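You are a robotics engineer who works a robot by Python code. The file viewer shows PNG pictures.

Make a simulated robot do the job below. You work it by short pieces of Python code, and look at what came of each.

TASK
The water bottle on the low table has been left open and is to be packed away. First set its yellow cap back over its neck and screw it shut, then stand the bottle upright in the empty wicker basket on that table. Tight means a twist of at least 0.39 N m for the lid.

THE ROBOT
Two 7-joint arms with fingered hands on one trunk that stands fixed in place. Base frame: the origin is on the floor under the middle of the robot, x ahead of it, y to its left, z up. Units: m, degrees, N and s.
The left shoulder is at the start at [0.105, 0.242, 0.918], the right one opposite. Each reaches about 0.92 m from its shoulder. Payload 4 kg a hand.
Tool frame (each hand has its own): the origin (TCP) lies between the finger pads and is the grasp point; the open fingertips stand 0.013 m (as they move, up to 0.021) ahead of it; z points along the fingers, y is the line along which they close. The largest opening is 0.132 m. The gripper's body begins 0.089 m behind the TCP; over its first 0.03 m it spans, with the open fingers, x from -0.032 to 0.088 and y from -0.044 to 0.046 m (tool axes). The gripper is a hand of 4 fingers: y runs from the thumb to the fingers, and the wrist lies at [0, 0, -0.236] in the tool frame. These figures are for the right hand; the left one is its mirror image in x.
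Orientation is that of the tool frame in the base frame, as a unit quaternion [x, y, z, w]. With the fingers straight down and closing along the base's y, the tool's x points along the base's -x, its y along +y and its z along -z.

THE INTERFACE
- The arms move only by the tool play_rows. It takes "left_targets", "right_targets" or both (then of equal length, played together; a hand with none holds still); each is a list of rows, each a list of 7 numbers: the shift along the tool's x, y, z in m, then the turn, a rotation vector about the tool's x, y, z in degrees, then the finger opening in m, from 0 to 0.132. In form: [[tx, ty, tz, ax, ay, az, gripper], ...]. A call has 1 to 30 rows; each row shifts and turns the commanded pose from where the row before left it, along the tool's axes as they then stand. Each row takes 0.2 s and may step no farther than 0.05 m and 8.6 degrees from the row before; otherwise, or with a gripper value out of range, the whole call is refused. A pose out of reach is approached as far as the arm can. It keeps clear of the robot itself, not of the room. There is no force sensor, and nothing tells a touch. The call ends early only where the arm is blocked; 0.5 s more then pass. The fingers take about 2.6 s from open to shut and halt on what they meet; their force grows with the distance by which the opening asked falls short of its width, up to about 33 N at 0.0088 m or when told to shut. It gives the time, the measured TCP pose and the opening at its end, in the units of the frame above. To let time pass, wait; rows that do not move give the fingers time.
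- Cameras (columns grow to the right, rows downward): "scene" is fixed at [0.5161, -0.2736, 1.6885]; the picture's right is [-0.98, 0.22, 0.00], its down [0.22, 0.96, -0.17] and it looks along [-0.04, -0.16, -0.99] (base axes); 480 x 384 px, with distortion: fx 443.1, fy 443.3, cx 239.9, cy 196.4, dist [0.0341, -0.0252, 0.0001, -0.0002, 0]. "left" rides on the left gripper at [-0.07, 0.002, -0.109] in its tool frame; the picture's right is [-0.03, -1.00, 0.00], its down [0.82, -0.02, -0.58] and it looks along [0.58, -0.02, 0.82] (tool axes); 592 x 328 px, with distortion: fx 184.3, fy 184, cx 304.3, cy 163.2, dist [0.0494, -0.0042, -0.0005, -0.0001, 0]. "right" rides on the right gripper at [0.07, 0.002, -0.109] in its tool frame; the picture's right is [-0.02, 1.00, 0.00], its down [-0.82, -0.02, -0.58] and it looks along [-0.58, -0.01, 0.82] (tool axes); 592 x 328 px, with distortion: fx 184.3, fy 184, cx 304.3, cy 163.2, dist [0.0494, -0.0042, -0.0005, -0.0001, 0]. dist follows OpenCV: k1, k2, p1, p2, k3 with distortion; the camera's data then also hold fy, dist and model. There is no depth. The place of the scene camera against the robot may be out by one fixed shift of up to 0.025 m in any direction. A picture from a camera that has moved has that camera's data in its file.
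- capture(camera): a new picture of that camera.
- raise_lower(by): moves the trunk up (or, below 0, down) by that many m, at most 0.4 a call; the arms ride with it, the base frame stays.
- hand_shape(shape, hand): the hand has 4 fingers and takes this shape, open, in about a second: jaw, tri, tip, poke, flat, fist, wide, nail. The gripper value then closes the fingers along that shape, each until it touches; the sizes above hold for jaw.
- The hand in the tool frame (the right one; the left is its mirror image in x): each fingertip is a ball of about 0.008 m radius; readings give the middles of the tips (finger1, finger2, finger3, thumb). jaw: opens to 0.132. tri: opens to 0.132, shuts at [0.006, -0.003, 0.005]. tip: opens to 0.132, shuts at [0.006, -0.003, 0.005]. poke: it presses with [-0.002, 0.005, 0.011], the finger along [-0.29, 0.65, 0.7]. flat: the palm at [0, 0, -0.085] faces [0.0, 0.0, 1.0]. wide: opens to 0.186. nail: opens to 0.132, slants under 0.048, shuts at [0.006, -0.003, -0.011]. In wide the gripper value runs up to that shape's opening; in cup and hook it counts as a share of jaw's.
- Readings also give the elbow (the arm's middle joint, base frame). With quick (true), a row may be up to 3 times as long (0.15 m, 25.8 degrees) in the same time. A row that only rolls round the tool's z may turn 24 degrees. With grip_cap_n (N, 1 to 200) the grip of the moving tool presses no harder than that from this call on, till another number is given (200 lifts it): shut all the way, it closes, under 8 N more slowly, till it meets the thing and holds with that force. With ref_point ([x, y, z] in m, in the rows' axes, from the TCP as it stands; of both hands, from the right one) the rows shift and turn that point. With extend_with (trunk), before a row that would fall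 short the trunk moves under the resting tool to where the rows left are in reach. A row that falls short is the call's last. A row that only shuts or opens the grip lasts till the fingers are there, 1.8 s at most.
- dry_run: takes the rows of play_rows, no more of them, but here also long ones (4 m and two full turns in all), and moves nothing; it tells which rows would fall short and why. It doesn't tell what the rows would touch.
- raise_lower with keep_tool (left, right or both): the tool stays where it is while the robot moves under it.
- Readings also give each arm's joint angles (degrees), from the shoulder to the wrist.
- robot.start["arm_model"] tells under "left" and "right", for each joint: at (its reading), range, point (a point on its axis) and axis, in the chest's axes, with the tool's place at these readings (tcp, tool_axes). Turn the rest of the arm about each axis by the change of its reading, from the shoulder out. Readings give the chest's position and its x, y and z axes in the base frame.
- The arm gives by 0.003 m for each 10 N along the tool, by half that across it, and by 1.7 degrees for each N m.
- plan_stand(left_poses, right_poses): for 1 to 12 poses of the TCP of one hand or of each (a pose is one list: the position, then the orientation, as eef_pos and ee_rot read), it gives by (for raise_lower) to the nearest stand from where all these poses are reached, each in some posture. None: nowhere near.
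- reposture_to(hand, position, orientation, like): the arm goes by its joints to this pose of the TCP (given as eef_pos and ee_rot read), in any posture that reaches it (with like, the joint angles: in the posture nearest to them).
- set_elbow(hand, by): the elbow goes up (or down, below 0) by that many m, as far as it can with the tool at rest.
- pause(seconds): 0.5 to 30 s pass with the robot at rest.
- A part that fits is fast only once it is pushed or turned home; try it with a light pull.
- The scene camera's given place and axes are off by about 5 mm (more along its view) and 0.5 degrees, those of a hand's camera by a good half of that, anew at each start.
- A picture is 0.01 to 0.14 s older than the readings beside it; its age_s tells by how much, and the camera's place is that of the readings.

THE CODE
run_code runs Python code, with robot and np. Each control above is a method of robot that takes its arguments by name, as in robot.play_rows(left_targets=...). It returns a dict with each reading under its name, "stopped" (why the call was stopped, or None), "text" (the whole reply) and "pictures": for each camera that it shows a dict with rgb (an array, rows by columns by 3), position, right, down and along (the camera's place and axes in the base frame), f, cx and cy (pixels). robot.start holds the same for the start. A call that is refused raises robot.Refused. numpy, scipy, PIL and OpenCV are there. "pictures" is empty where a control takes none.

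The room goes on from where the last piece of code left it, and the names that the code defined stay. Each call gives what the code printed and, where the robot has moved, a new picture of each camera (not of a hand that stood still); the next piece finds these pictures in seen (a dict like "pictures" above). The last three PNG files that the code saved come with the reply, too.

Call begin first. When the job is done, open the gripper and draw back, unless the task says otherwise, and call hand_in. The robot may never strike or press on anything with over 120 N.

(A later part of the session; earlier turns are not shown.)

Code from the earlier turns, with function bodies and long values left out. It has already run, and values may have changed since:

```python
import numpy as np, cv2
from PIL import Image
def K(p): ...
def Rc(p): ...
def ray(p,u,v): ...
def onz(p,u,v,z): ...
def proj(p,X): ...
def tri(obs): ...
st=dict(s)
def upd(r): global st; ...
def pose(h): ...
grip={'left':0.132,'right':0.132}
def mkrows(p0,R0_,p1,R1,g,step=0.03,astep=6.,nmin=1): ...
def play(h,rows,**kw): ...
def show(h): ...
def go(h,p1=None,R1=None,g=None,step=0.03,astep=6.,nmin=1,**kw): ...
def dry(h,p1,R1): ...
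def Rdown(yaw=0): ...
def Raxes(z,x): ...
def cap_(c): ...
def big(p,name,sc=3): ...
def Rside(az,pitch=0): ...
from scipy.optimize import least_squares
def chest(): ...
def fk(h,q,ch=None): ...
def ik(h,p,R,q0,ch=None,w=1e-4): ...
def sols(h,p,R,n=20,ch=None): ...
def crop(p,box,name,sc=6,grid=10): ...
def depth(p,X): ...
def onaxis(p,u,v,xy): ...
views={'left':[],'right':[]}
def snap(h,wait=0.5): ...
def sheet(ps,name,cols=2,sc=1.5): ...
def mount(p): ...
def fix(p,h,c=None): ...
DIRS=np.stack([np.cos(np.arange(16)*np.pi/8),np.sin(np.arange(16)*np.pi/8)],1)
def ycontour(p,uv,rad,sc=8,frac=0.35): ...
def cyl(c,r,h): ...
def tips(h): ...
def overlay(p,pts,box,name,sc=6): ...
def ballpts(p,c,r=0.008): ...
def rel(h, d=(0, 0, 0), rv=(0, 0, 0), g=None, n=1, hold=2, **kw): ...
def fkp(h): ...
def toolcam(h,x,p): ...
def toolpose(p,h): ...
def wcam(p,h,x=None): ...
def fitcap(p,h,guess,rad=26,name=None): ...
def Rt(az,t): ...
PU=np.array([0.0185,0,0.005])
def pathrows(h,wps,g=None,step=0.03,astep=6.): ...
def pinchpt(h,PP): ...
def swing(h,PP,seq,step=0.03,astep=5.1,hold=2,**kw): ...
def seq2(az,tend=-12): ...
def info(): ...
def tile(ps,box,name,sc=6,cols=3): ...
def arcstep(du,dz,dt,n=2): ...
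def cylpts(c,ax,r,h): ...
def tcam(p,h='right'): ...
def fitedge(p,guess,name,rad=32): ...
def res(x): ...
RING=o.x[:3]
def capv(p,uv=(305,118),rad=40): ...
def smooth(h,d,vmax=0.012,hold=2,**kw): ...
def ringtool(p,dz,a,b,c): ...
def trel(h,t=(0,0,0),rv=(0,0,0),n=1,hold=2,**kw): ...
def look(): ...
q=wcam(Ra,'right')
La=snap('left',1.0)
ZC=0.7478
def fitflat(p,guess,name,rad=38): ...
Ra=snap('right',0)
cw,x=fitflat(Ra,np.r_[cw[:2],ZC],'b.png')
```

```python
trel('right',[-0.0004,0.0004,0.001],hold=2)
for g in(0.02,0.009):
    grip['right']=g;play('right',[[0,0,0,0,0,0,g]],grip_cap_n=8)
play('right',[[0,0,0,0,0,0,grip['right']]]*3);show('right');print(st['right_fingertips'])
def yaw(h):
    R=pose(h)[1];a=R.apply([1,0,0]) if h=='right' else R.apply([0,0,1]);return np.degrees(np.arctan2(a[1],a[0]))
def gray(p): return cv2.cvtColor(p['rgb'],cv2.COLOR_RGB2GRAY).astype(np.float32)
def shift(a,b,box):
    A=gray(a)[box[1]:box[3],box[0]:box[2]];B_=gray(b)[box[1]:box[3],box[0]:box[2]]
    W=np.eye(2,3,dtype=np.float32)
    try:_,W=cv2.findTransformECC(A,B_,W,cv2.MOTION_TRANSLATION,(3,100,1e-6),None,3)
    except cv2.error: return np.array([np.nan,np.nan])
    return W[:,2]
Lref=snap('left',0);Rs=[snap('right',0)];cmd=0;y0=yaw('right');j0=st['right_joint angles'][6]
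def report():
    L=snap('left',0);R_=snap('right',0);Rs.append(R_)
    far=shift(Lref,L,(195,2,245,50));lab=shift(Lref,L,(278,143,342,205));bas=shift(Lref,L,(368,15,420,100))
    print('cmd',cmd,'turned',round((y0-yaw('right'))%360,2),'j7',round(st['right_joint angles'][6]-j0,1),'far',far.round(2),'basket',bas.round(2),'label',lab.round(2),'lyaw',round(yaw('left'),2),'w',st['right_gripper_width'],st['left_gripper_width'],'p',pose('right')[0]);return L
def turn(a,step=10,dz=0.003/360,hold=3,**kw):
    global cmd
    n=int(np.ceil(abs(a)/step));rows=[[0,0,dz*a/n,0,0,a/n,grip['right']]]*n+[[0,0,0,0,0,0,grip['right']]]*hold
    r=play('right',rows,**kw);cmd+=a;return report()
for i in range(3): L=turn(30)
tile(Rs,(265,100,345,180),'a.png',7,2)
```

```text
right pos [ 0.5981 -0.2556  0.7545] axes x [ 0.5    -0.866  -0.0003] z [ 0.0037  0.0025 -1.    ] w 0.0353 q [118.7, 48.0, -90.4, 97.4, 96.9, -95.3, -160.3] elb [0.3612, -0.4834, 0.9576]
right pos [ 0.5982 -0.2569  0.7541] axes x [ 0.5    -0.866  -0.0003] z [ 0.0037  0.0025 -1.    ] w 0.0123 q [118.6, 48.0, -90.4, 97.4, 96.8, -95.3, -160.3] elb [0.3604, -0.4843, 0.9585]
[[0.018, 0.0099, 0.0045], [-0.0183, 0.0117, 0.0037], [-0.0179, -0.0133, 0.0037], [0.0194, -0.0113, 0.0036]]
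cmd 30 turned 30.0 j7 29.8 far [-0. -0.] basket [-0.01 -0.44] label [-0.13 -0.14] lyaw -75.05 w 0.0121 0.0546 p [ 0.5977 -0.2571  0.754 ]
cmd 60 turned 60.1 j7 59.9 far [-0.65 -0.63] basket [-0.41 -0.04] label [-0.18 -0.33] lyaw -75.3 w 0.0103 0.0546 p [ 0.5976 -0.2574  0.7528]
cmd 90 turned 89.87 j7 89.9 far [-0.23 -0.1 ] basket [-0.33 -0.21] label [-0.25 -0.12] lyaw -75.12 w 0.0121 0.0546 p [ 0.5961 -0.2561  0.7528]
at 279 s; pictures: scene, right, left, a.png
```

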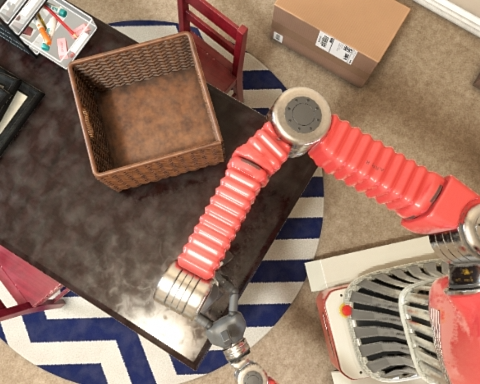

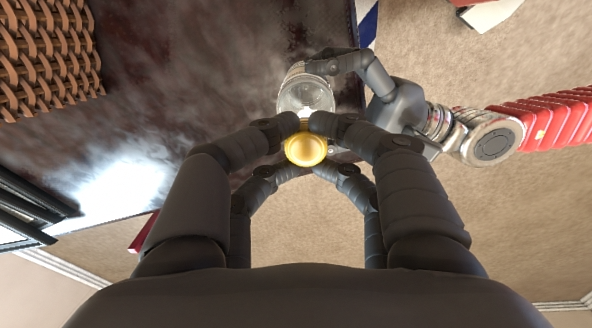

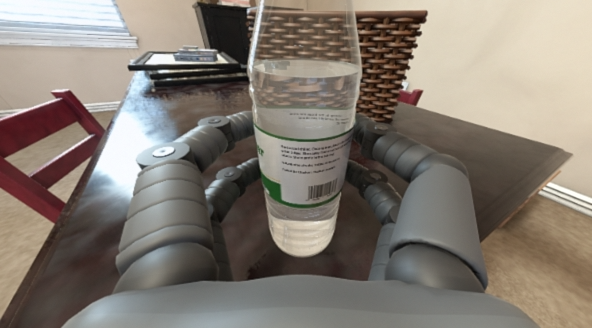

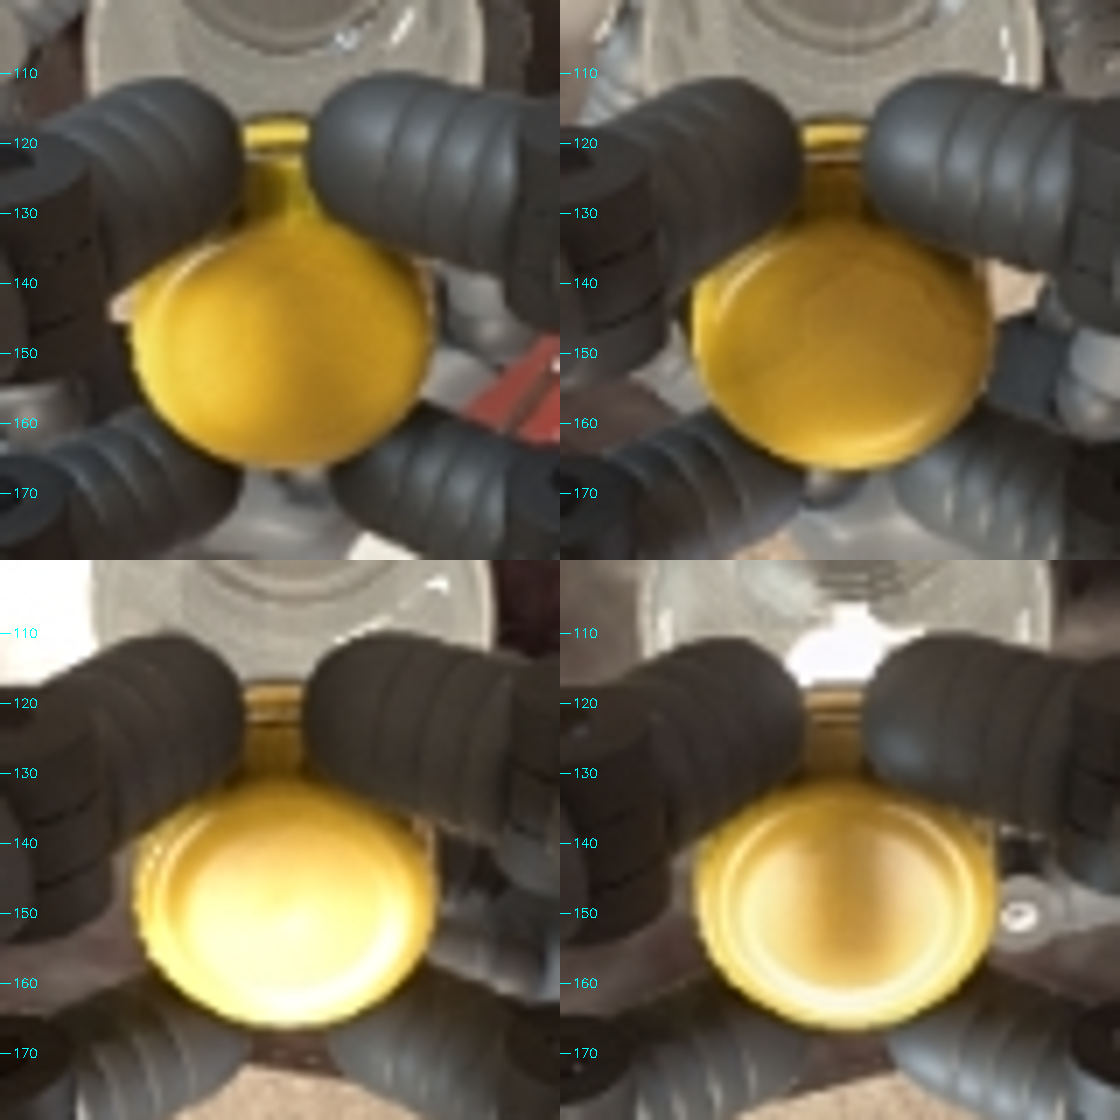

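```python
Rs=[]
while cmd<325:
    L=turn(20 if cmd<305 else 15)
    lag=cmd-(st['right_joint angles'][6]-j0);bas=shift(Lref,L,(368,15,420,100));lab=shift(Lref,L,(278,143,342,205))
    if abs(lag)>0.6 or abs(bas[0])>1.5 or abs(lab[0])>1.5: break
tile(Rs,(265,100,345,180),'a.png',5,4)
```

```text
cmd 110 turned 109.9 j7 109.7 far [-0.22 -0.29] basket [-0.21 -0.14] label [-0.29 -0.22] lyaw -75.23 w 0.0122 0.0546 p [ 0.5965 -0.2563  0.7526]
cmd 130 turned 129.98 j7 129.6 far [-0.1  -0.66] basket [ 0.25 -0.27] label [-0.25 -0.48] lyaw -75.3 w 0.0119 0.0543 p [ 0.598  -0.2569  0.7533]
cmd 150 turned 149.91 j7 149.6 far [-0.03 -0.41] basket [ 0.09 -0.48] label [-0.2  -0.58] lyaw -75.23 w 0.0117 0.0548 p [ 0.5977 -0.2575  0.7531]
cmd 170 turned 169.9 j7 169.5 far [-0.1  -0.37] basket [ 0.03 -0.44] label [-0.18 -0.69] lyaw -75.23 w 0.0117 0.0548 p [ 0.5978 -0.2578  0.7531]
cmd 190 turned 189.8 j7 189.1 far [-0.73 -0.71] basket [-0.56 -0.22] label [-0.12 -0.73] lyaw -75.41 w 0.0111 0.0548 p [ 0.598  -0.2576  0.7529]
at 286 s; pictures: scene, right, left, a.png
```

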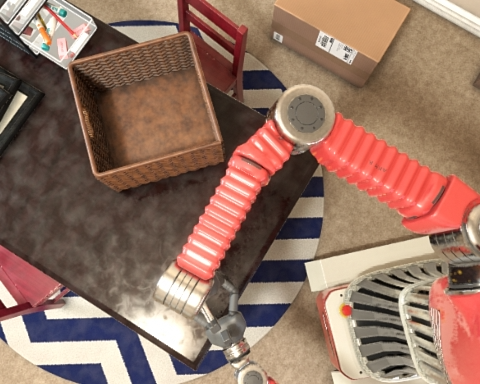

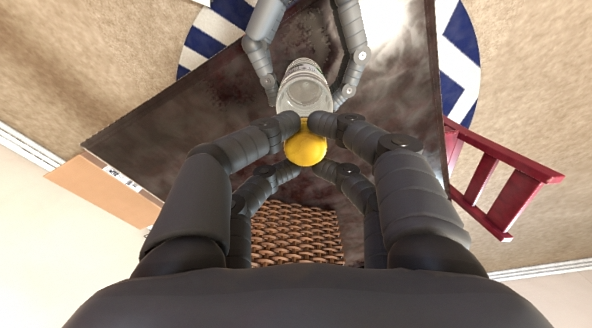

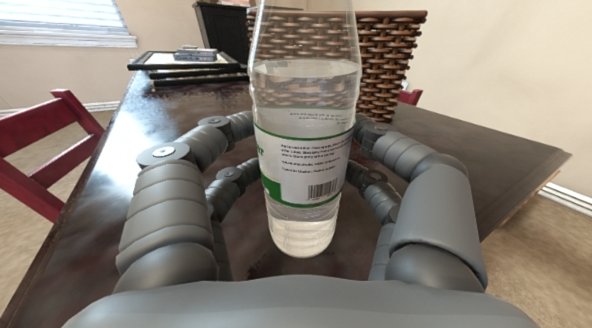

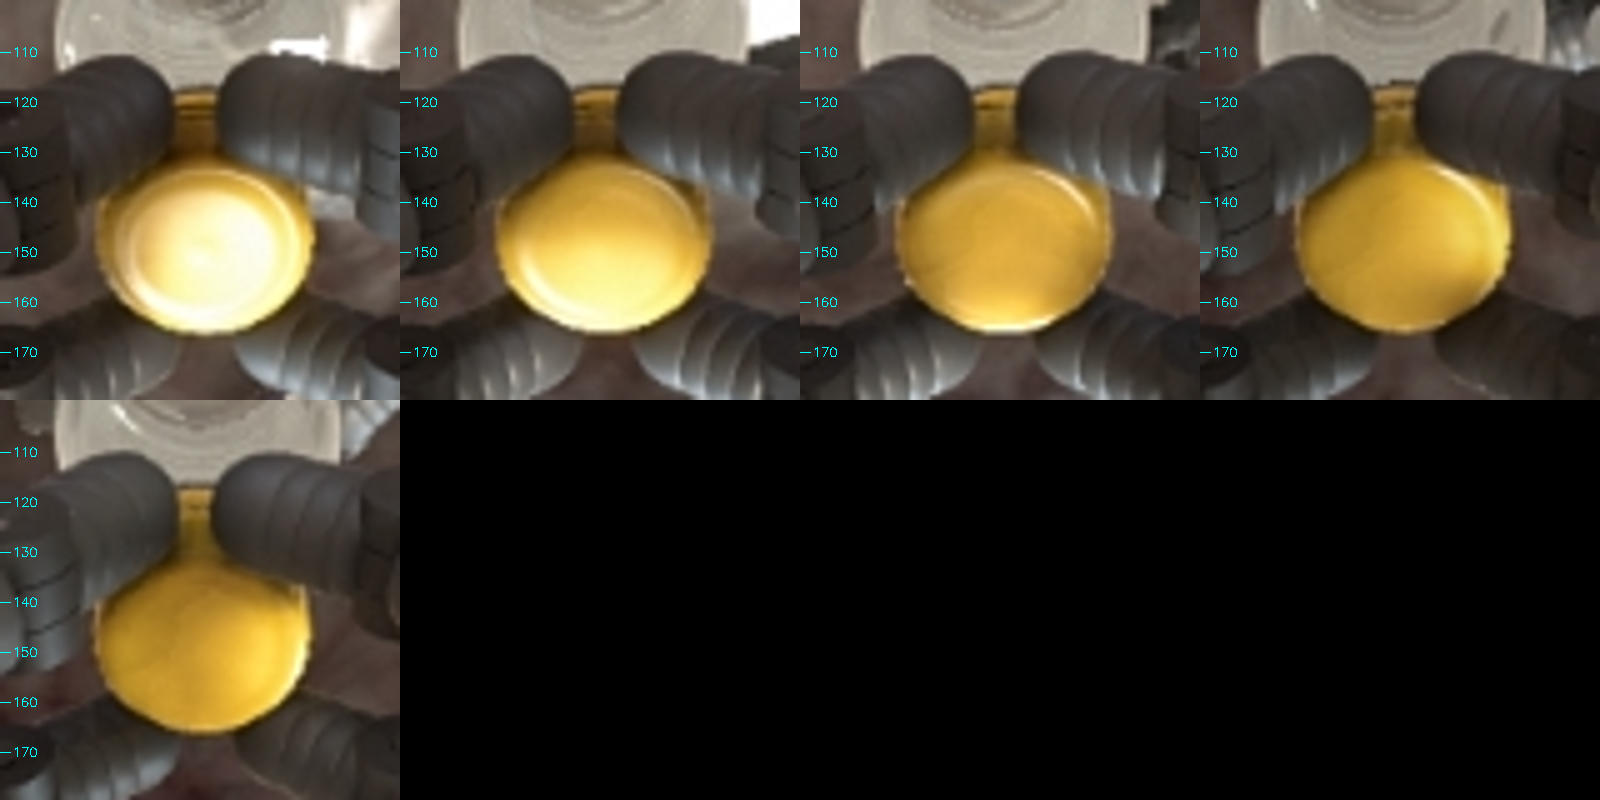

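```python
Rs=[]
def lagf(): return (cmd-(y0-yaw('right'))+180)%360-180
while cmd<325:
    L=turn(15)
    bas=shift(Lref,L,(368,15,420,100));lab=shift(Lref,L,(278,143,342,205))
    if abs(lagf())>0.9 or abs(bas[0])>2.5 or abs(lab[0])>2: break
tile(Rs,(265,100,345,180),'a.png',5,4)
```

```text
cmd 205 turned 205.22 j7 204.4 far [-0.86 -0.63] basket [-0.67 -0.5 ] label [-0.03 -0.69] lyaw -75.3 w 0.0115 0.0548 p [ 0.596  -0.2569  0.7515]
cmd 220 turned 219.82 j7 218.9 far [-0.22 -0.13] basket [-0.08 -0.69] label [-0.13 -0.76] lyaw -75.12 w 0.0116 0.0548 p [ 0.596  -0.2573  0.7512]
cmd 235 turned 234.75 j7 234.0 far [-0.11 -0.18] basket [-0.04 -0.57] label [-0.18 -0.64] lyaw -75.3 w 0.0116 0.0548 p [ 0.5965 -0.2569  0.7511]
cmd 250 turned 249.58 j7 248.6 far [-0.23  0.09] basket [-0.24 -0.66] label [-0.18 -0.62] lyaw -75.12 w 0.0116 0.0548 p [ 0.5973 -0.2565  0.7513]
cmd 265 turned 264.47 j7 263.8 far [-1.37  0.2 ] basket [-1.41 -0.47] label [-0.5  -0.17] lyaw -75.64 w 0.0108 0.0546 p [ 0.5967 -0.2566  0.7514]
cmd 280 turned 279.38 j7 278.4 far [-2.3   0.18] basket [-2.13 -0.34] label [-0.87  0.01] lyaw -75.59 w 0.0096 0.0547 p [ 0.5969 -0.2562  0.7514]
cmd 295 turned 293.69 j7 292.9 far [-5.02 -0.08] basket [-4.23 -0.54] label [-1.94  0.16] lyaw -76.27 w 0.0104 0.0545 p [ 0.5965 -0.2565  0.751 ]
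at 295 s; pictures: scene, right, left, a.png
```

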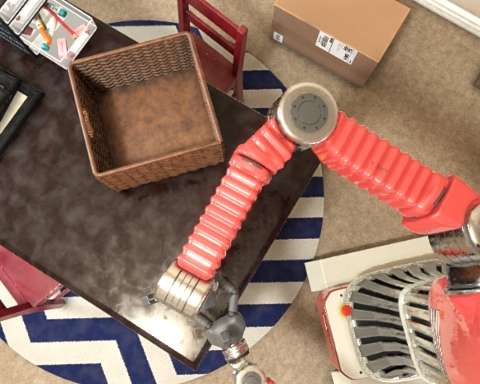

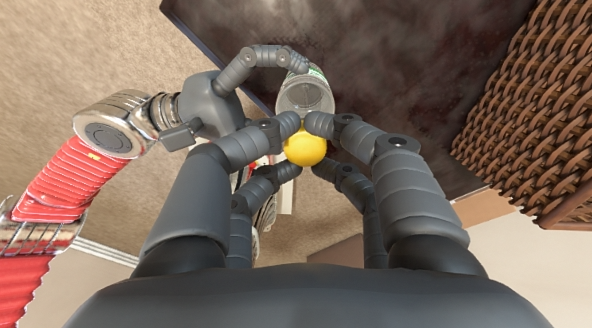

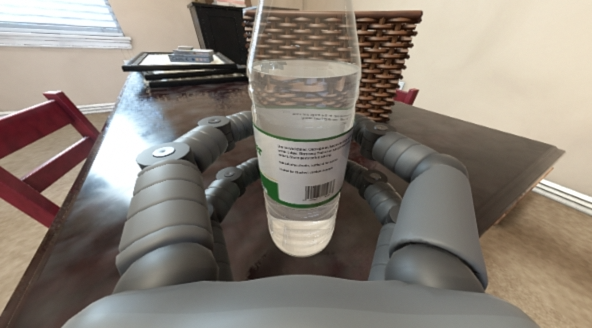

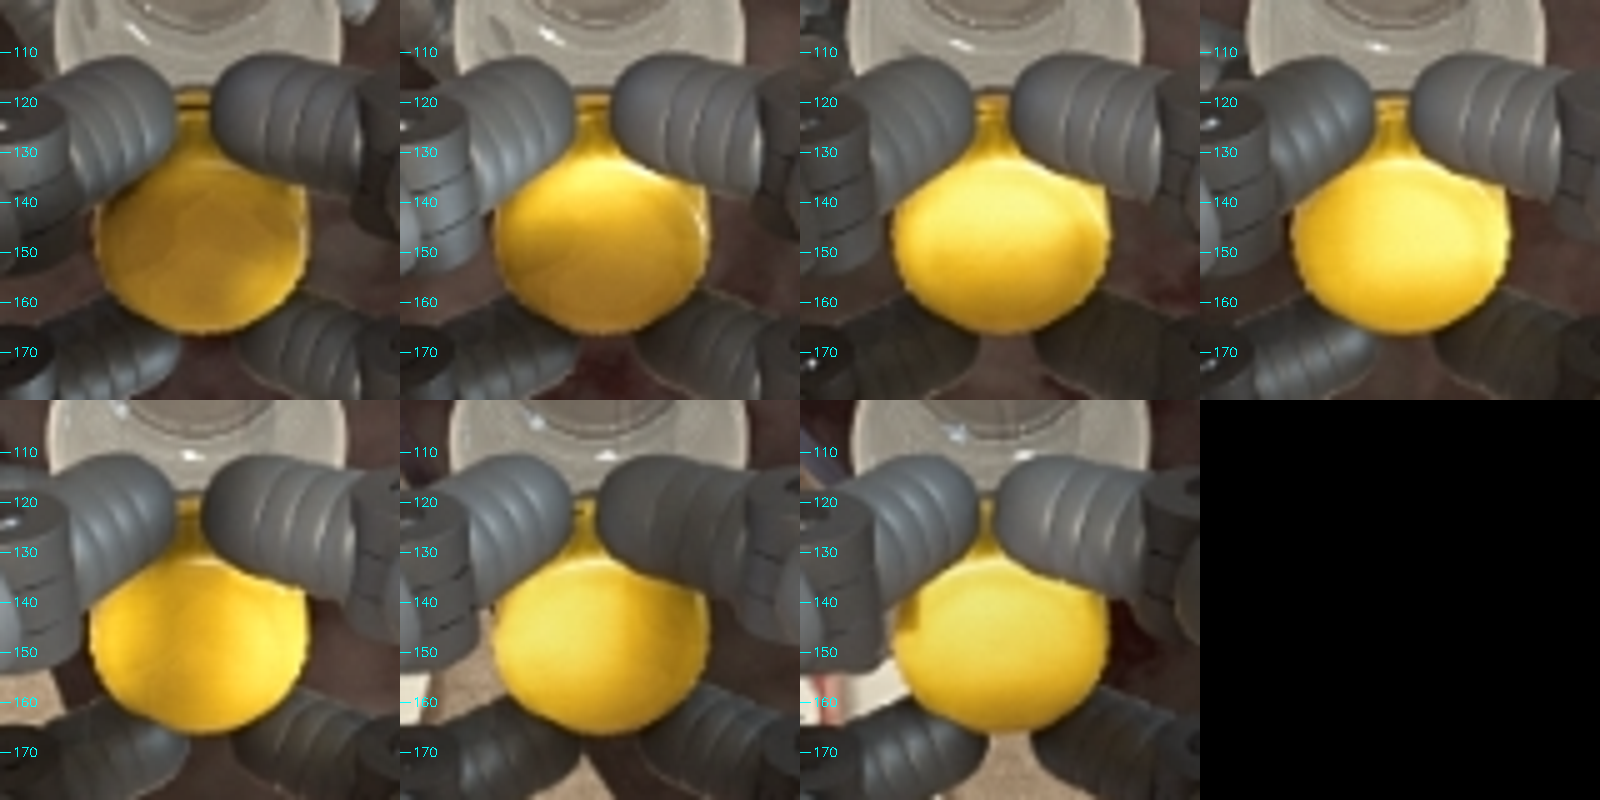

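```python
print(st['right_fingertips'],st['left_fingertips'])
upd(robot.pause(seconds=1));report()
grip['right']=0.036;play('right',[[0,0,0,0,0,0,0.02],[0,0,0,0,0,0,0.036],[0,0,0,0,0,0,0.036],[0,0,0,0,0,0,0.036]])
report();show('right')
crop(Rs[-1],(265,100,345,180),'a.png',10)
```

```text
[[0.0182, 0.0073, 0.0033], [-0.0182, 0.0127, 0.0046], [-0.0179, -0.0101, 0.0036], [0.019, -0.0095, 0.0038]] [[-0.0178, 0.0351, 0.0051], [0.018, 0.0357, 0.0042], [0.0181, -0.0335, 0.0049], [-0.0177, -0.0336, 0.004]]
cmd 295 turned 293.69 j7 292.8 far [-4.87 -0.02] basket [-4.12 -0.55] label [-1.8   0.13] lyaw -76.11 w 0.0093 0.0545 p [ 0.5964 -0.2563  0.7511]
cmd 295 turned 294.96 j7 293.8 far [0.1  0.25] basket [ 0.1  -0.45] label [-1.04 -0.05] lyaw -75.12 w 0.0342 0.0543 p [ 0.5977 -0.2562  0.751 ]
right pos [ 0.5977 -0.2562  0.751 ] axes x [0.9961 0.0879 0.0062] z [ 0.0058  0.0043 -1.    ] w 0.0342 q [128.1, 47.4, -103.6, 97.6, 102.2, -88.1, 133.5] elb [0.3566, -0.485, 0.9908]
at 297 s; pictures: scene, right, left, a.png
```

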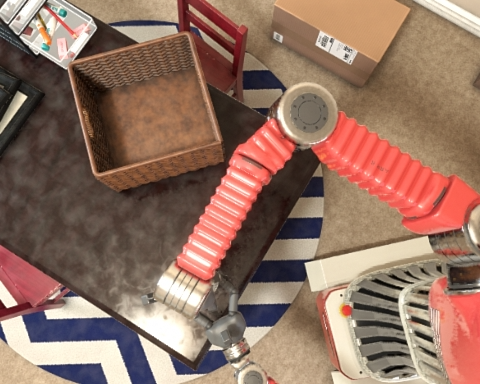

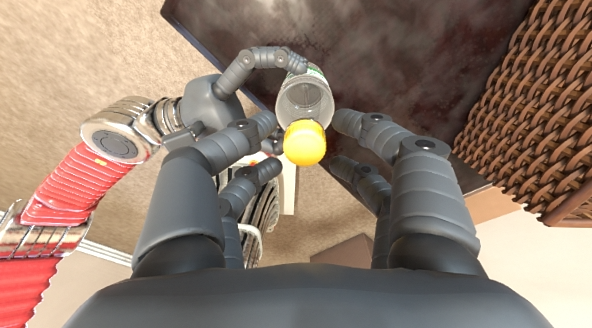

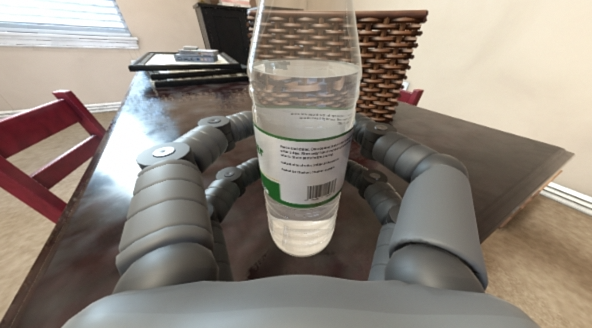

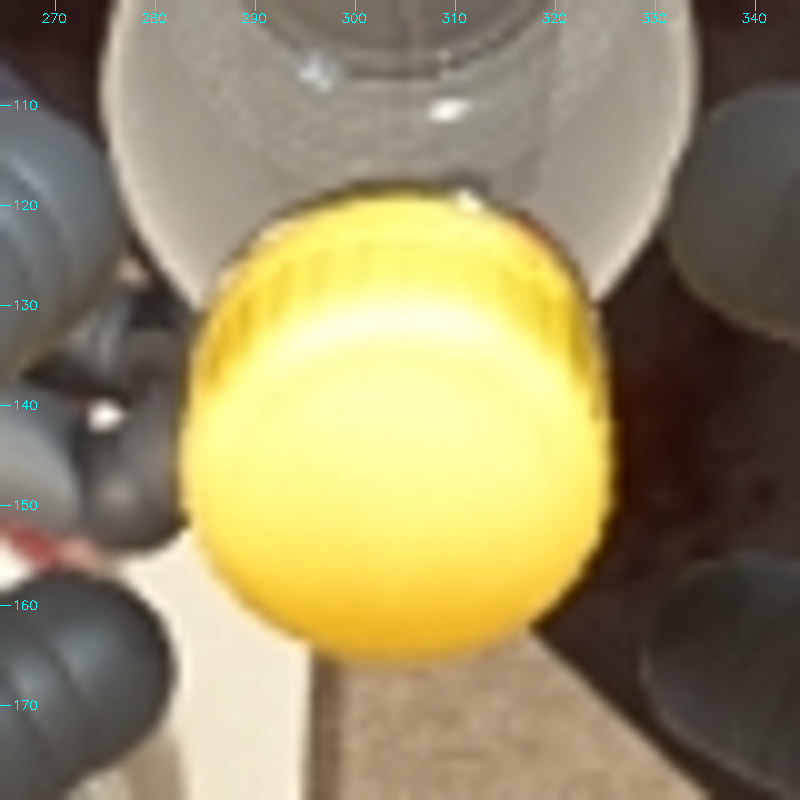

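```python
grip['right']=0.042;play('right',[[0,0,0,0,0,0,0.042]])
trel('right',[0,0,-0.02],n=2,hold=0)
play('right',[[0,0,0,0,0,-15,0.042]]*13+[[0,0,0,0,0,0,0.042]]*2);show('right')
R=pose('right')[1];Ry=Rdown(yaw('right')-180)
swing('right',PU,[(np.array([0.5972,-0.2562,0.7475]),Ry)],step=0.008,hold=4)
Ra=snap('right',0);cw,x=fitflat(Ra,np.r_[0.5972,-0.2562,0.7452],'a.png');crop(Ra,(270,80,340,150),'b.png',12)
```

```text
right pos [ 0.5957 -0.256   0.7725] axes x [0.9961 0.0879 0.0062] z [ 0.0058  0.0043 -1.    ] w 0.0397 q [130.4, 47.0, -103.7, 96.9, 104.1, -89.6, 133.1] elb [0.3556, -0.4828, 1.0022]
right pos [ 0.5968 -0.2575  0.7698] axes x [-0.9395 -0.3426 -0.003 ] z [ 0.0009  0.0063 -1.    ] w 0.0397 q [123.6, 47.9, -94.3, 96.8, 100.1, -94.6, -61.1] elb [0.3592, -0.4836, 0.9754]
right pos [ 0.6152 -0.2492  0.7548] axes x [-0.9395 -0.3426 -0.0032] z [ 0.0046 -0.0032 -1.    ] w 0.0397 q [121.6, 44.9, -94.8, 93.2, 98.3, -93.2, -61.8] elb [0.3714, -0.4689, 0.9709]
pinch [ 0.5978 -0.2556  0.7497] [[0.0182, 0.0292, 0.0059], [-0.018, 0.0293, 0.0058], [-0.0177, -0.0285, 0.0058], [0.0192, -0.0295, 0.0058]] 8
tool [0.0204 0.0006 0.0092] world [ 0.5953 -0.255   0.745 ] 2.031248130856227
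at 304 s; pictures: scene, right, a.png, b.png
```

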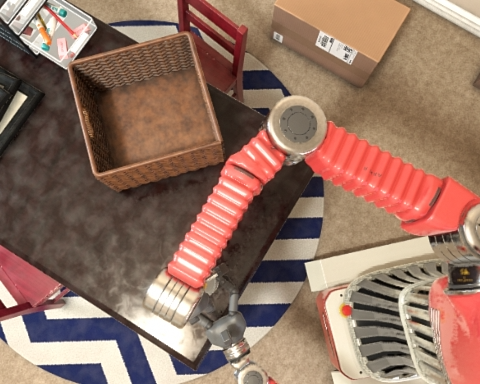

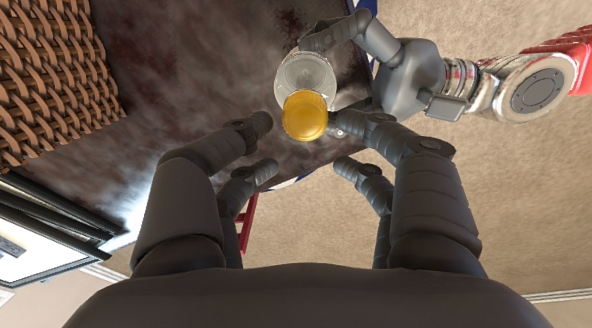

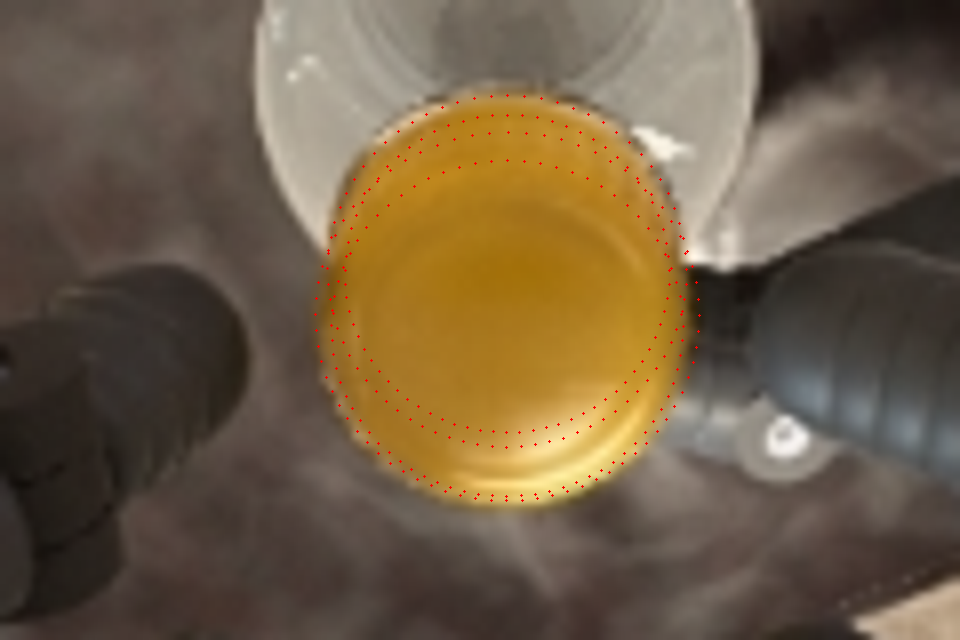

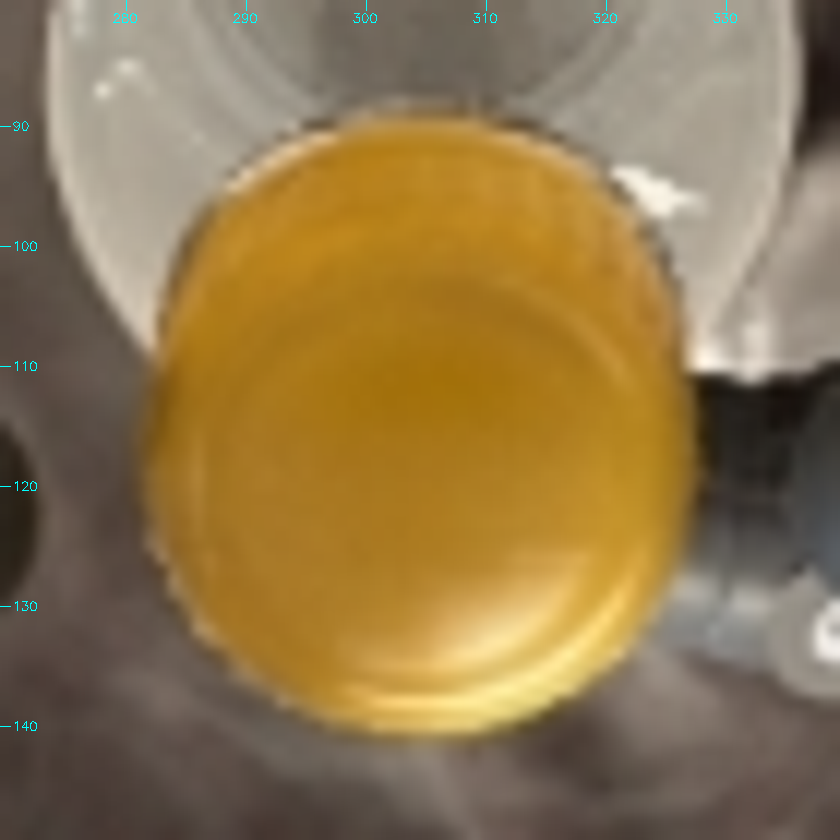

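```python
trel('right',[0.0006,0.0004,0.0025],hold=4)
Rpre=snap('right',0)
for g,f in((0.032,6),(0.02,6),(0.018,28)):
    grip['right']=g;play('right',[[0,0,0,0,0,0,g]]*2,grip_cap_n=f)
play('right',[[0,0,0,0,0,0,grip['right']]]*3);show('right');print(st['right_fingertips'])
Lref=snap('left',0);Rs=[snap('right',0)];cmd=0;y0=yaw('right');j0=st['right_joint angles'][6];ly0=yaw('left');print(ly0)
for i in range(8):
    L=turn(2,dz=0,hold=3,ref_point=[0.0187,0,0])
    far=shift(Lref,L,(195,2,245,50));print('   twist from left',round(-far[0]/4/1.7,2),'from right',round(lagf()/1.7,2),st['right_fingertips'][0],st['right_fingertips'][3])
    if -far[0]/4/1.7>0.55: break
tile(Rs,(265,80,345,160),'a.png',5,4)
```

```text
right pos [ 0.6144 -0.2489  0.7522] axes x [-0.9395 -0.3426 -0.0032] z [ 0.0046 -0.0032 -1.    ] w 0.0397 q [121.4, 45.1, -94.9, 93.4, 98.2, -93.1, -61.8] elb [0.3721, -0.4693, 0.9709]
right pos [ 0.6126 -0.2498  0.7504] axes x [-0.9395 -0.3426 -0.0032] z [ 0.0046 -0.0032 -1.    ] w 0.0203 q [121.4, 45.2, -94.9, 93.6, 98.1, -92.9, -61.7] elb [0.3738, -0.4701, 0.9685]
[[0.018, 0.0214, 0.0053], [-0.0179, 0.0073, 0.0016], [-0.0177, -0.0056, 0.0009], [0.0184, -0.0199, 0.0043]]
-75.00385361477188
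cmd 2 turned 2.09 j7 1.8 far [-0.26  0.02] basket [-0.25 -0.02] label [-0.1   0.02] lyaw -75.23 w 0.0193 0.0543 p [ 0.614  -0.2499  0.7519]
   twist from left 0.04 from right -0.05 [0.018, 0.0214, 0.0053] [0.018, -0.0198, 0.0056]
cmd 4 turned 3.82 j7 3.5 far [-0.57 -0.04] basket [-0.54  0.2 ] label [-0.28  0.13] lyaw -75.3 w 0.0208 0.0543 p [ 0.6142 -0.2508  0.7509]
   twist from left 0.08 from right 0.1 [0.018, 0.0214, 0.0053] [0.0195, -0.0195, 0.006]
cmd 6 turned 5.56 j7 5.1 far [-0.82 -0.06] basket [-0.67 -0.01] label [-0.28  0.13] lyaw -75.23 w 0.0205 0.0543 p [ 0.6138 -0.2507  0.7516]
   twist from left 0.12 from right 0.26 [0.018, 0.0214, 0.0053] [0.0182, -0.0193, 0.0052]
cmd 8 turned 7.75 j7 7.1 far [-0.91 -0.05] basket [-0.76 -0.07] label [-0.22  0.12] lyaw -75.3 w 0.0205 0.0543 p [ 0.6126 -0.2519  0.7508]
   twist from left 0.13 from right 0.15 [0.018, 0.0214, 0.0053] [0.0177, -0.0199, 0.0061]
cmd 10 turned 9.94 j7 9.2 far [-0.85 -0.09] basket [-0.7  -0.11] label [-0.18  0.05] lyaw -75.3 w 0.0204 0.0543 p [ 0.6154 -0.2524  0.7503]
   twist from left 0.13 from right 0.04 [0.0184, 0.0209, 0.0041] [0.0177, -0.0199, 0.0061]
cmd 12 turned 12.01 j7 11.2 far [-0.79 -0.02] basket [-0.73  0.12] label [-0.31  0.18] lyaw -75.18 w 0.021 0.0543 p [ 0.6151 -0.2524  0.7498]
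   twist from left 0.12 from right -0.01 [0.0184, 0.0209, 0.0041] [0.0177, -0.0199, 0.0061]
cmd 14 turned 13.85 j7 13.1 far [-0.92  0.09] basket [-0.89  0.43] label [-0.08  0.1 ] lyaw -75.34 w 0.0203 0.0542 p [ 0.6145 -0.2541  0.7511]
   twist from left 0.14 from right 0.09 [0.0184, 0.0209, 0.0041] [0.0177, -0.0199, 0.0061]
cmd 16 turned 15.57 j7 14.8 far [-1.08  0.16] basket [-1.19  0.51] label [-0.29  0.2 ] lyaw -75.41 w 0.0203 0.0542 p [ 0.6146 -0.2543  0.7513]
   twist from left 0.16 from right 0.26 [0.0173, 0.0213, 0.0056] [0.0177, -0.0199, 0.0061]
at 322 s; pictures: scene, right, left, a.png
```

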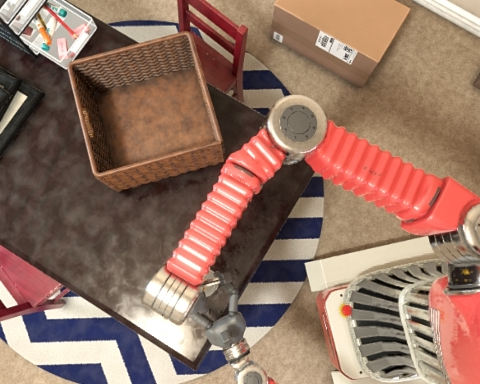

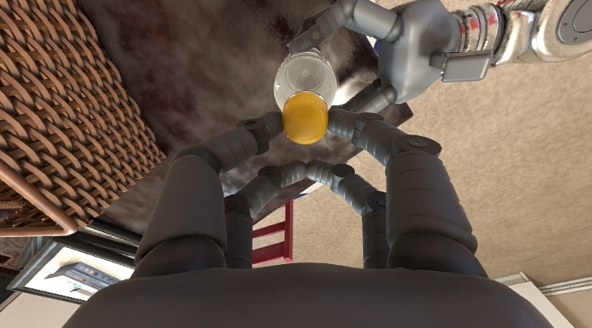

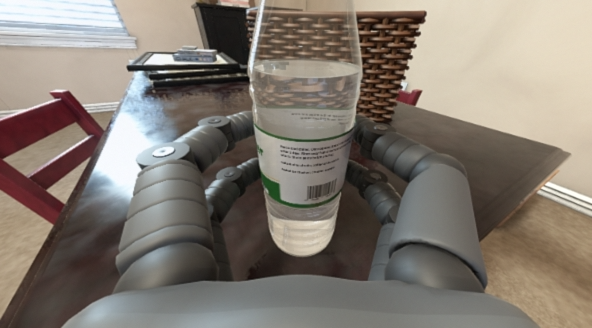

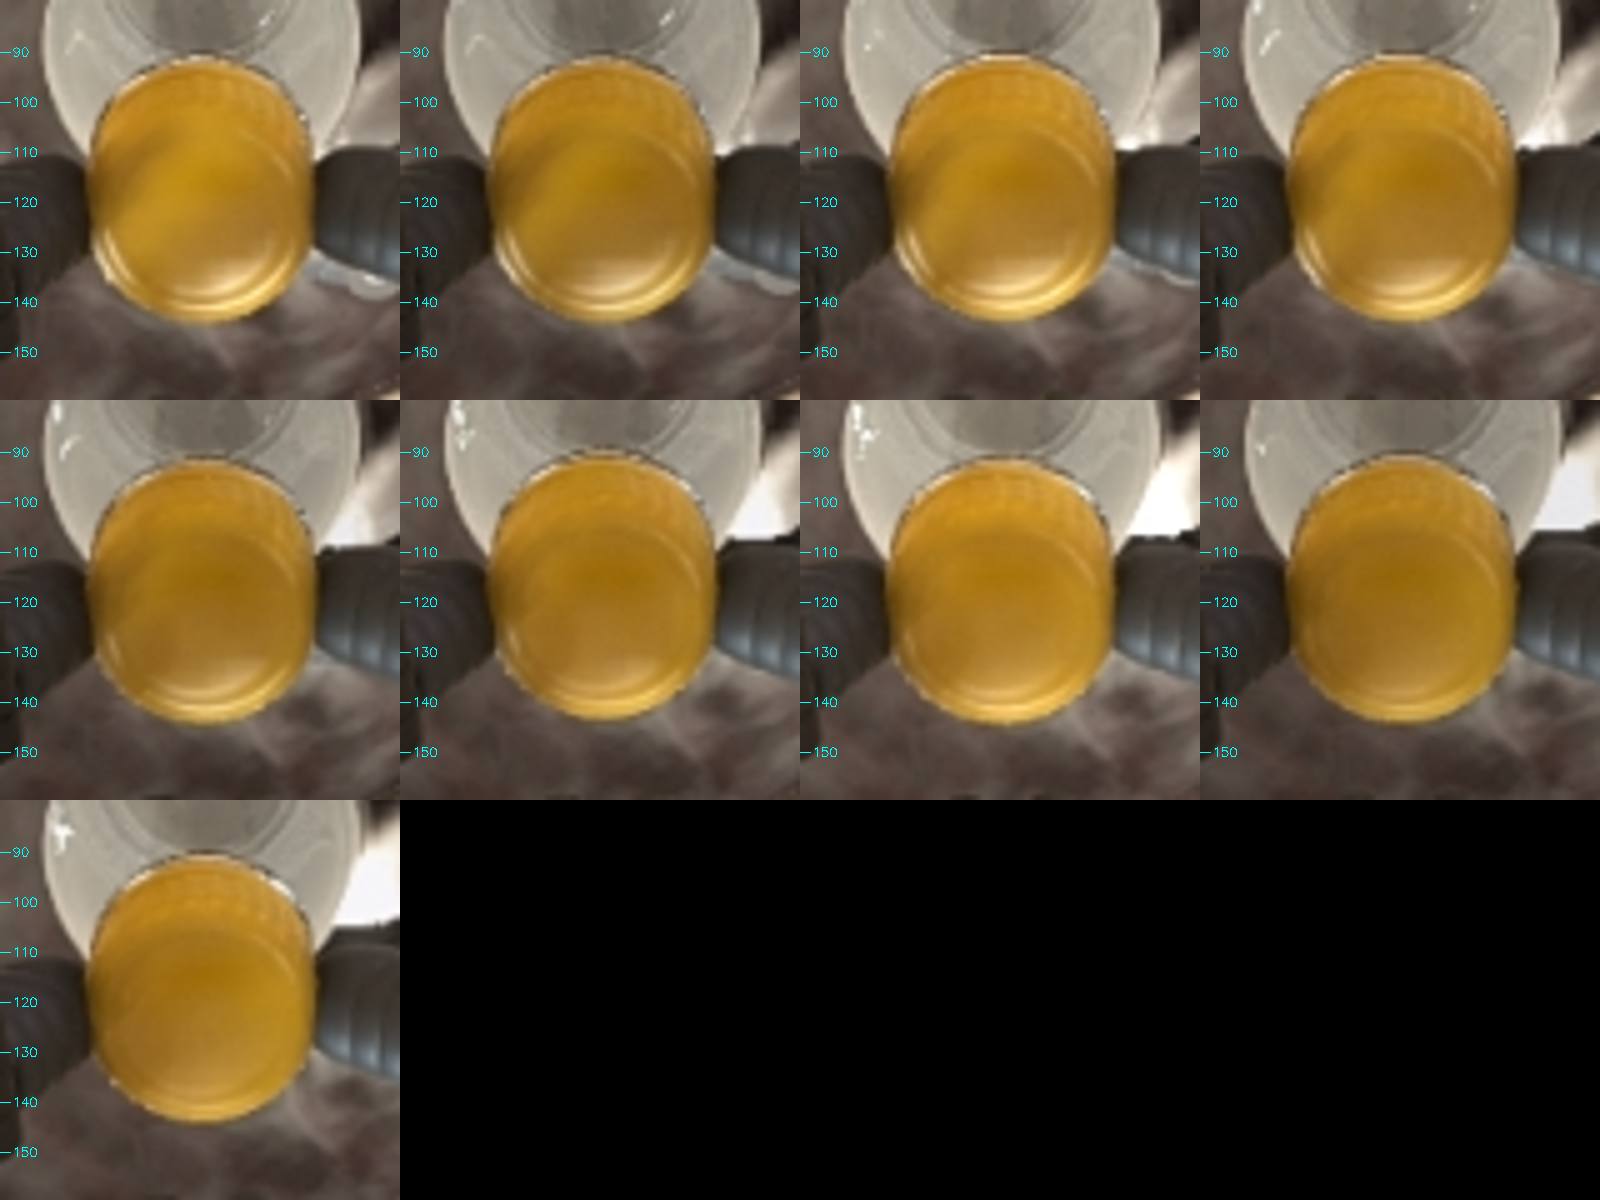

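```python
grip['right']=0.0;play('right',[[0,0,0,0,0,0,0.0]]*3,grip_cap_n=33);show('right');print(st['right_fingertips'])
Rs=[];L=report()
for i in range(8):
    L=turn(2,dz=0,hold=3,ref_point=[0.0187,0,0])
    far=shift(Lref,L,(195,2,245,50));print('   twist from left',round(-far[0]/4/1.7,2),'from right',round(lagf()/1.7,2),st['right_fingertips'][0],st['right_fingertips'][3])
    if -far[0]/4/1.7>0.55: break
tile(Rs,(265,80,345,160),'a.png',5,4)
```

```text
right pos [ 0.6145 -0.2544  0.7509] axes x [-0.9971 -0.076   0.0002] z [ 0.0002 -0.004  -1.    ] w 0.0197 q [121.1, 45.4, -94.6, 93.1, 97.9, -93.3, -46.7] elb [0.3716, -0.4731, 0.9659]
[[0.0181, 0.0192, 0.0044], [-0.018, 0.0047, -0.0003], [-0.0176, -0.0041, 0.0002], [0.019, -0.0189, 0.0055]]
cmd 16 turned 15.68 j7 15.0 far [-0.58  0.6 ] basket [-0.84  0.79] label [-0.17  0.3 ] lyaw -75.41 w 0.0197 0.0542 p [ 0.6145 -0.2544  0.7509]
cmd 18 turned 17.74 j7 17.0 far [-1.01  0.5 ] basket [-1.29  0.89] label [-0.36  0.31] lyaw -75.41 w 0.0197 0.054 p [ 0.6146 -0.2552  0.7511]
   twist from left 0.15 from right 0.15 [0.0181, 0.0192, 0.0044] [0.019, -0.0189, 0.0055]
cmd 20 turned 19.58 j7 18.9 far [-1.69  0.87] basket [-2.02  1.43] label [-0.4  -0.29] lyaw -75.52 w 0.02 0.054 p [ 0.6155 -0.2558  0.7519]
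   twist from left 0.25 from right 0.25 [0.0181, 0.0192, 0.0044] [0.019, -0.0189, 0.0055]
cmd 22 turned 21.53 j7 20.7 far [-2.28  0.89] basket [-2.71  1.2 ] label [-0.54 -0.28] lyaw -75.59 w 0.02 0.054 p [ 0.615  -0.2562  0.7517]
   twist from left 0.34 from right 0.28 [0.0181, 0.0192, 0.0044] [0.019, -0.0189, 0.0055]
cmd 24 turned 23.01 j7 22.2 far [-2.89  0.22] basket [-2.93  1.14] label [-0.81 -0.51] lyaw -75.7 w 0.02 0.0541 p [ 0.6151 -0.2569  0.751 ]
   twist from left 0.42 from right 0.58 [0.0181, 0.0192, 0.0044] [0.019, -0.0189, 0.0055]
cmd 26 turned 25.08 j7 24.1 far [-3.19  0.33] basket [-3.28  1.15] label [-1.23 -0.1 ] lyaw -75.86 w 0.02 0.0541 p [ 0.6146 -0.2568  0.7507]
   twist from left 0.47 from right 0.54 [0.0181, 0.0192, 0.0044] [0.019, -0.0189, 0.0055]
cmd 28 turned 27.15 j7 26.2 far [-4.05 -0.07] basket [-3.8   0.81] label [-1.4  -0.26] lyaw -75.93 w 0.02 0.0541 p [ 0.6145 -0.2586  0.7504]
   twist from left 0.59 from right 0.5 [0.0181, 0.0192, 0.0044] [0.019, -0.0189, 0.0055]
at 332 s; pictures: scene, right, left, a.png
```

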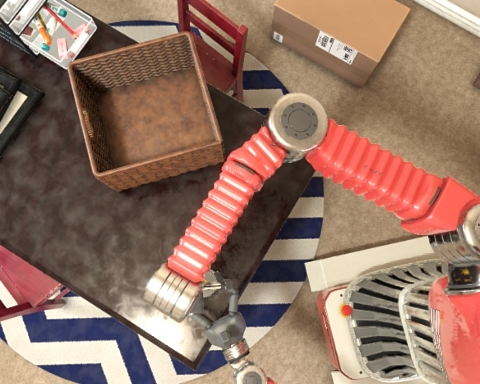

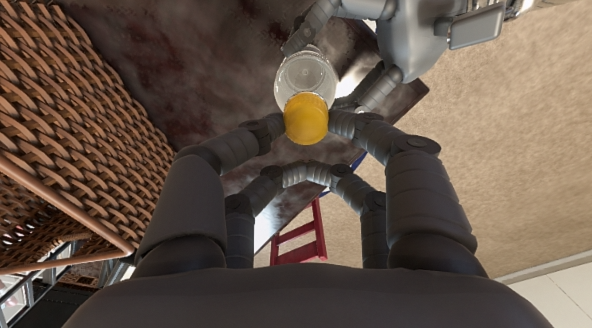

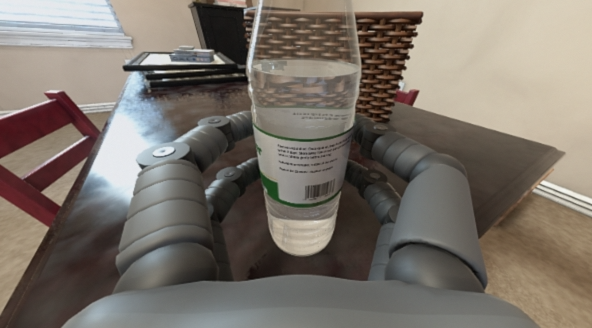

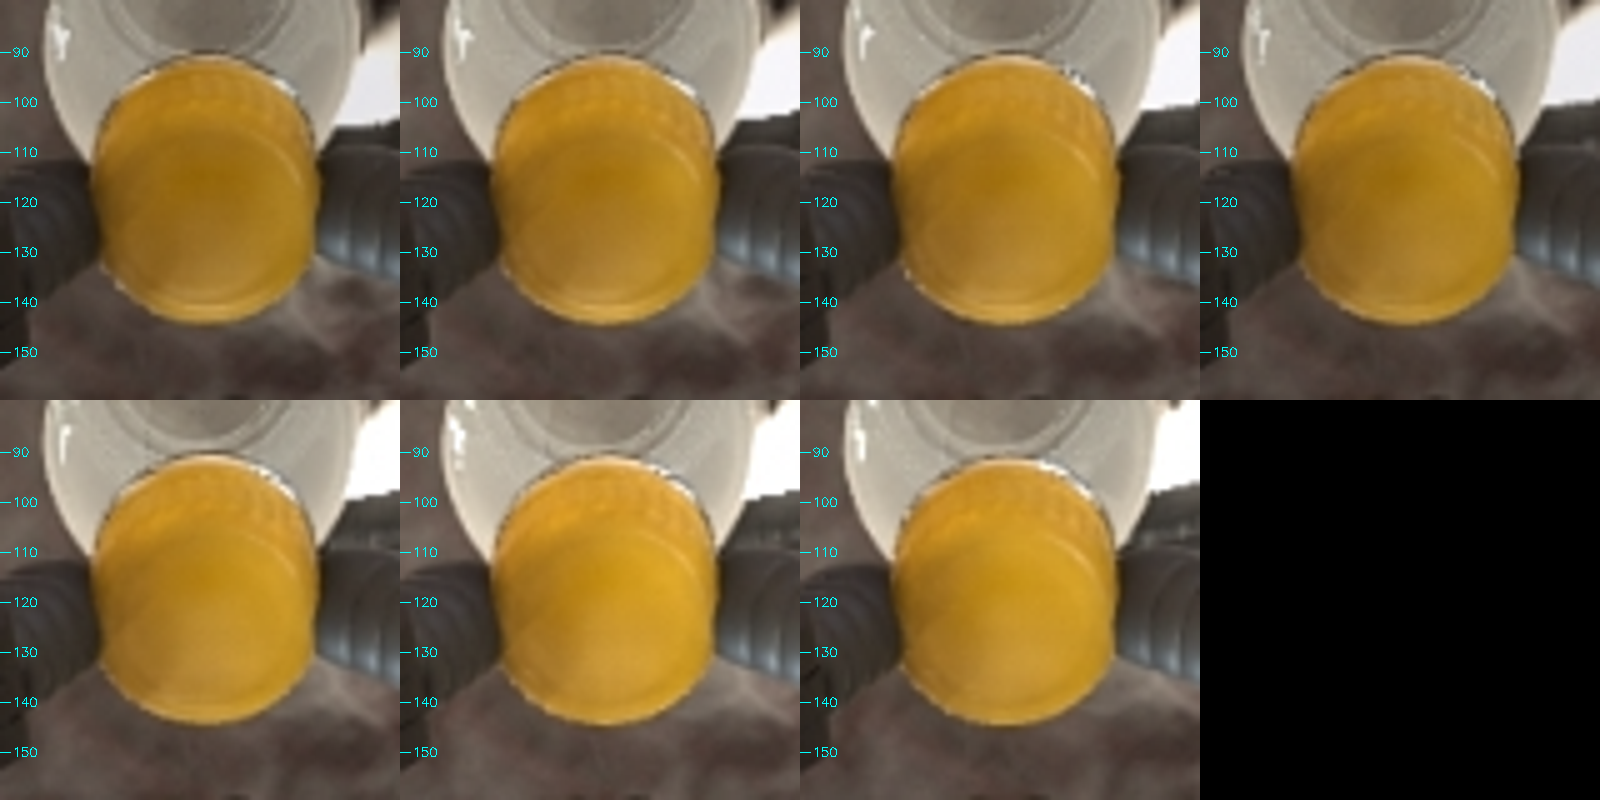

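```python
from scipy.ndimage import map_coordinates,gaussian_filter1d
V=views['right'];seqv=V[-17:]
def band(p,c,a0=-70,a1=70):
    q=tcam(p);an=np.radians(np.arange(a0,a1,0.5));rows=[]
    g=p['rgb'].astype(float)[...,:2].sum(2)
    for z in np.linspace(-0.0035,0.004,12):
        X=c+np.stack([0.0155*np.cos(an),0.0155*np.sin(an),0*an+z],1);uv=proj(q,X);rows.append(map_coordinates(g,[uv[:,1],uv[:,0]],order=3))
    return np.array(rows)
out=[];sig=[]
for p in seqv:
    c=ycontour(p,(305,118),40);u0=(c[:,0].min()+c[:,0].max())/2;v1=c[:,1].max()
    cc=np.array([0.0185-(v1-144.3)*0.0006,(u0-304)*0.00066,0.007])
    b=band(p,cc);m=b.mean(0);m=m-gaussian_filter1d(m,10);sig.append(m);out.append(np.tile(m/m[100:].std(),(8,1)))
    print(round(np.degrees(np.arctan2(*p['tR'].apply([-1,0,0])[1::-1])),1),end=' ')
im=np.clip(128+45*np.vstack(out),0,255).astype(np.uint8);Image.fromarray(cv2.resize(im,None,fx=5,fy=5,interpolation=cv2.INTER_NEAREST)).save('a.png')
```

```text
20.0 20.0 17.9 16.2 14.5 12.3 10.1 8.0 6.2 4.5 4.4 2.3 0.5 -1.5 -3.0 -5.0 -7.1
at 332 s; pictures: a.png
```

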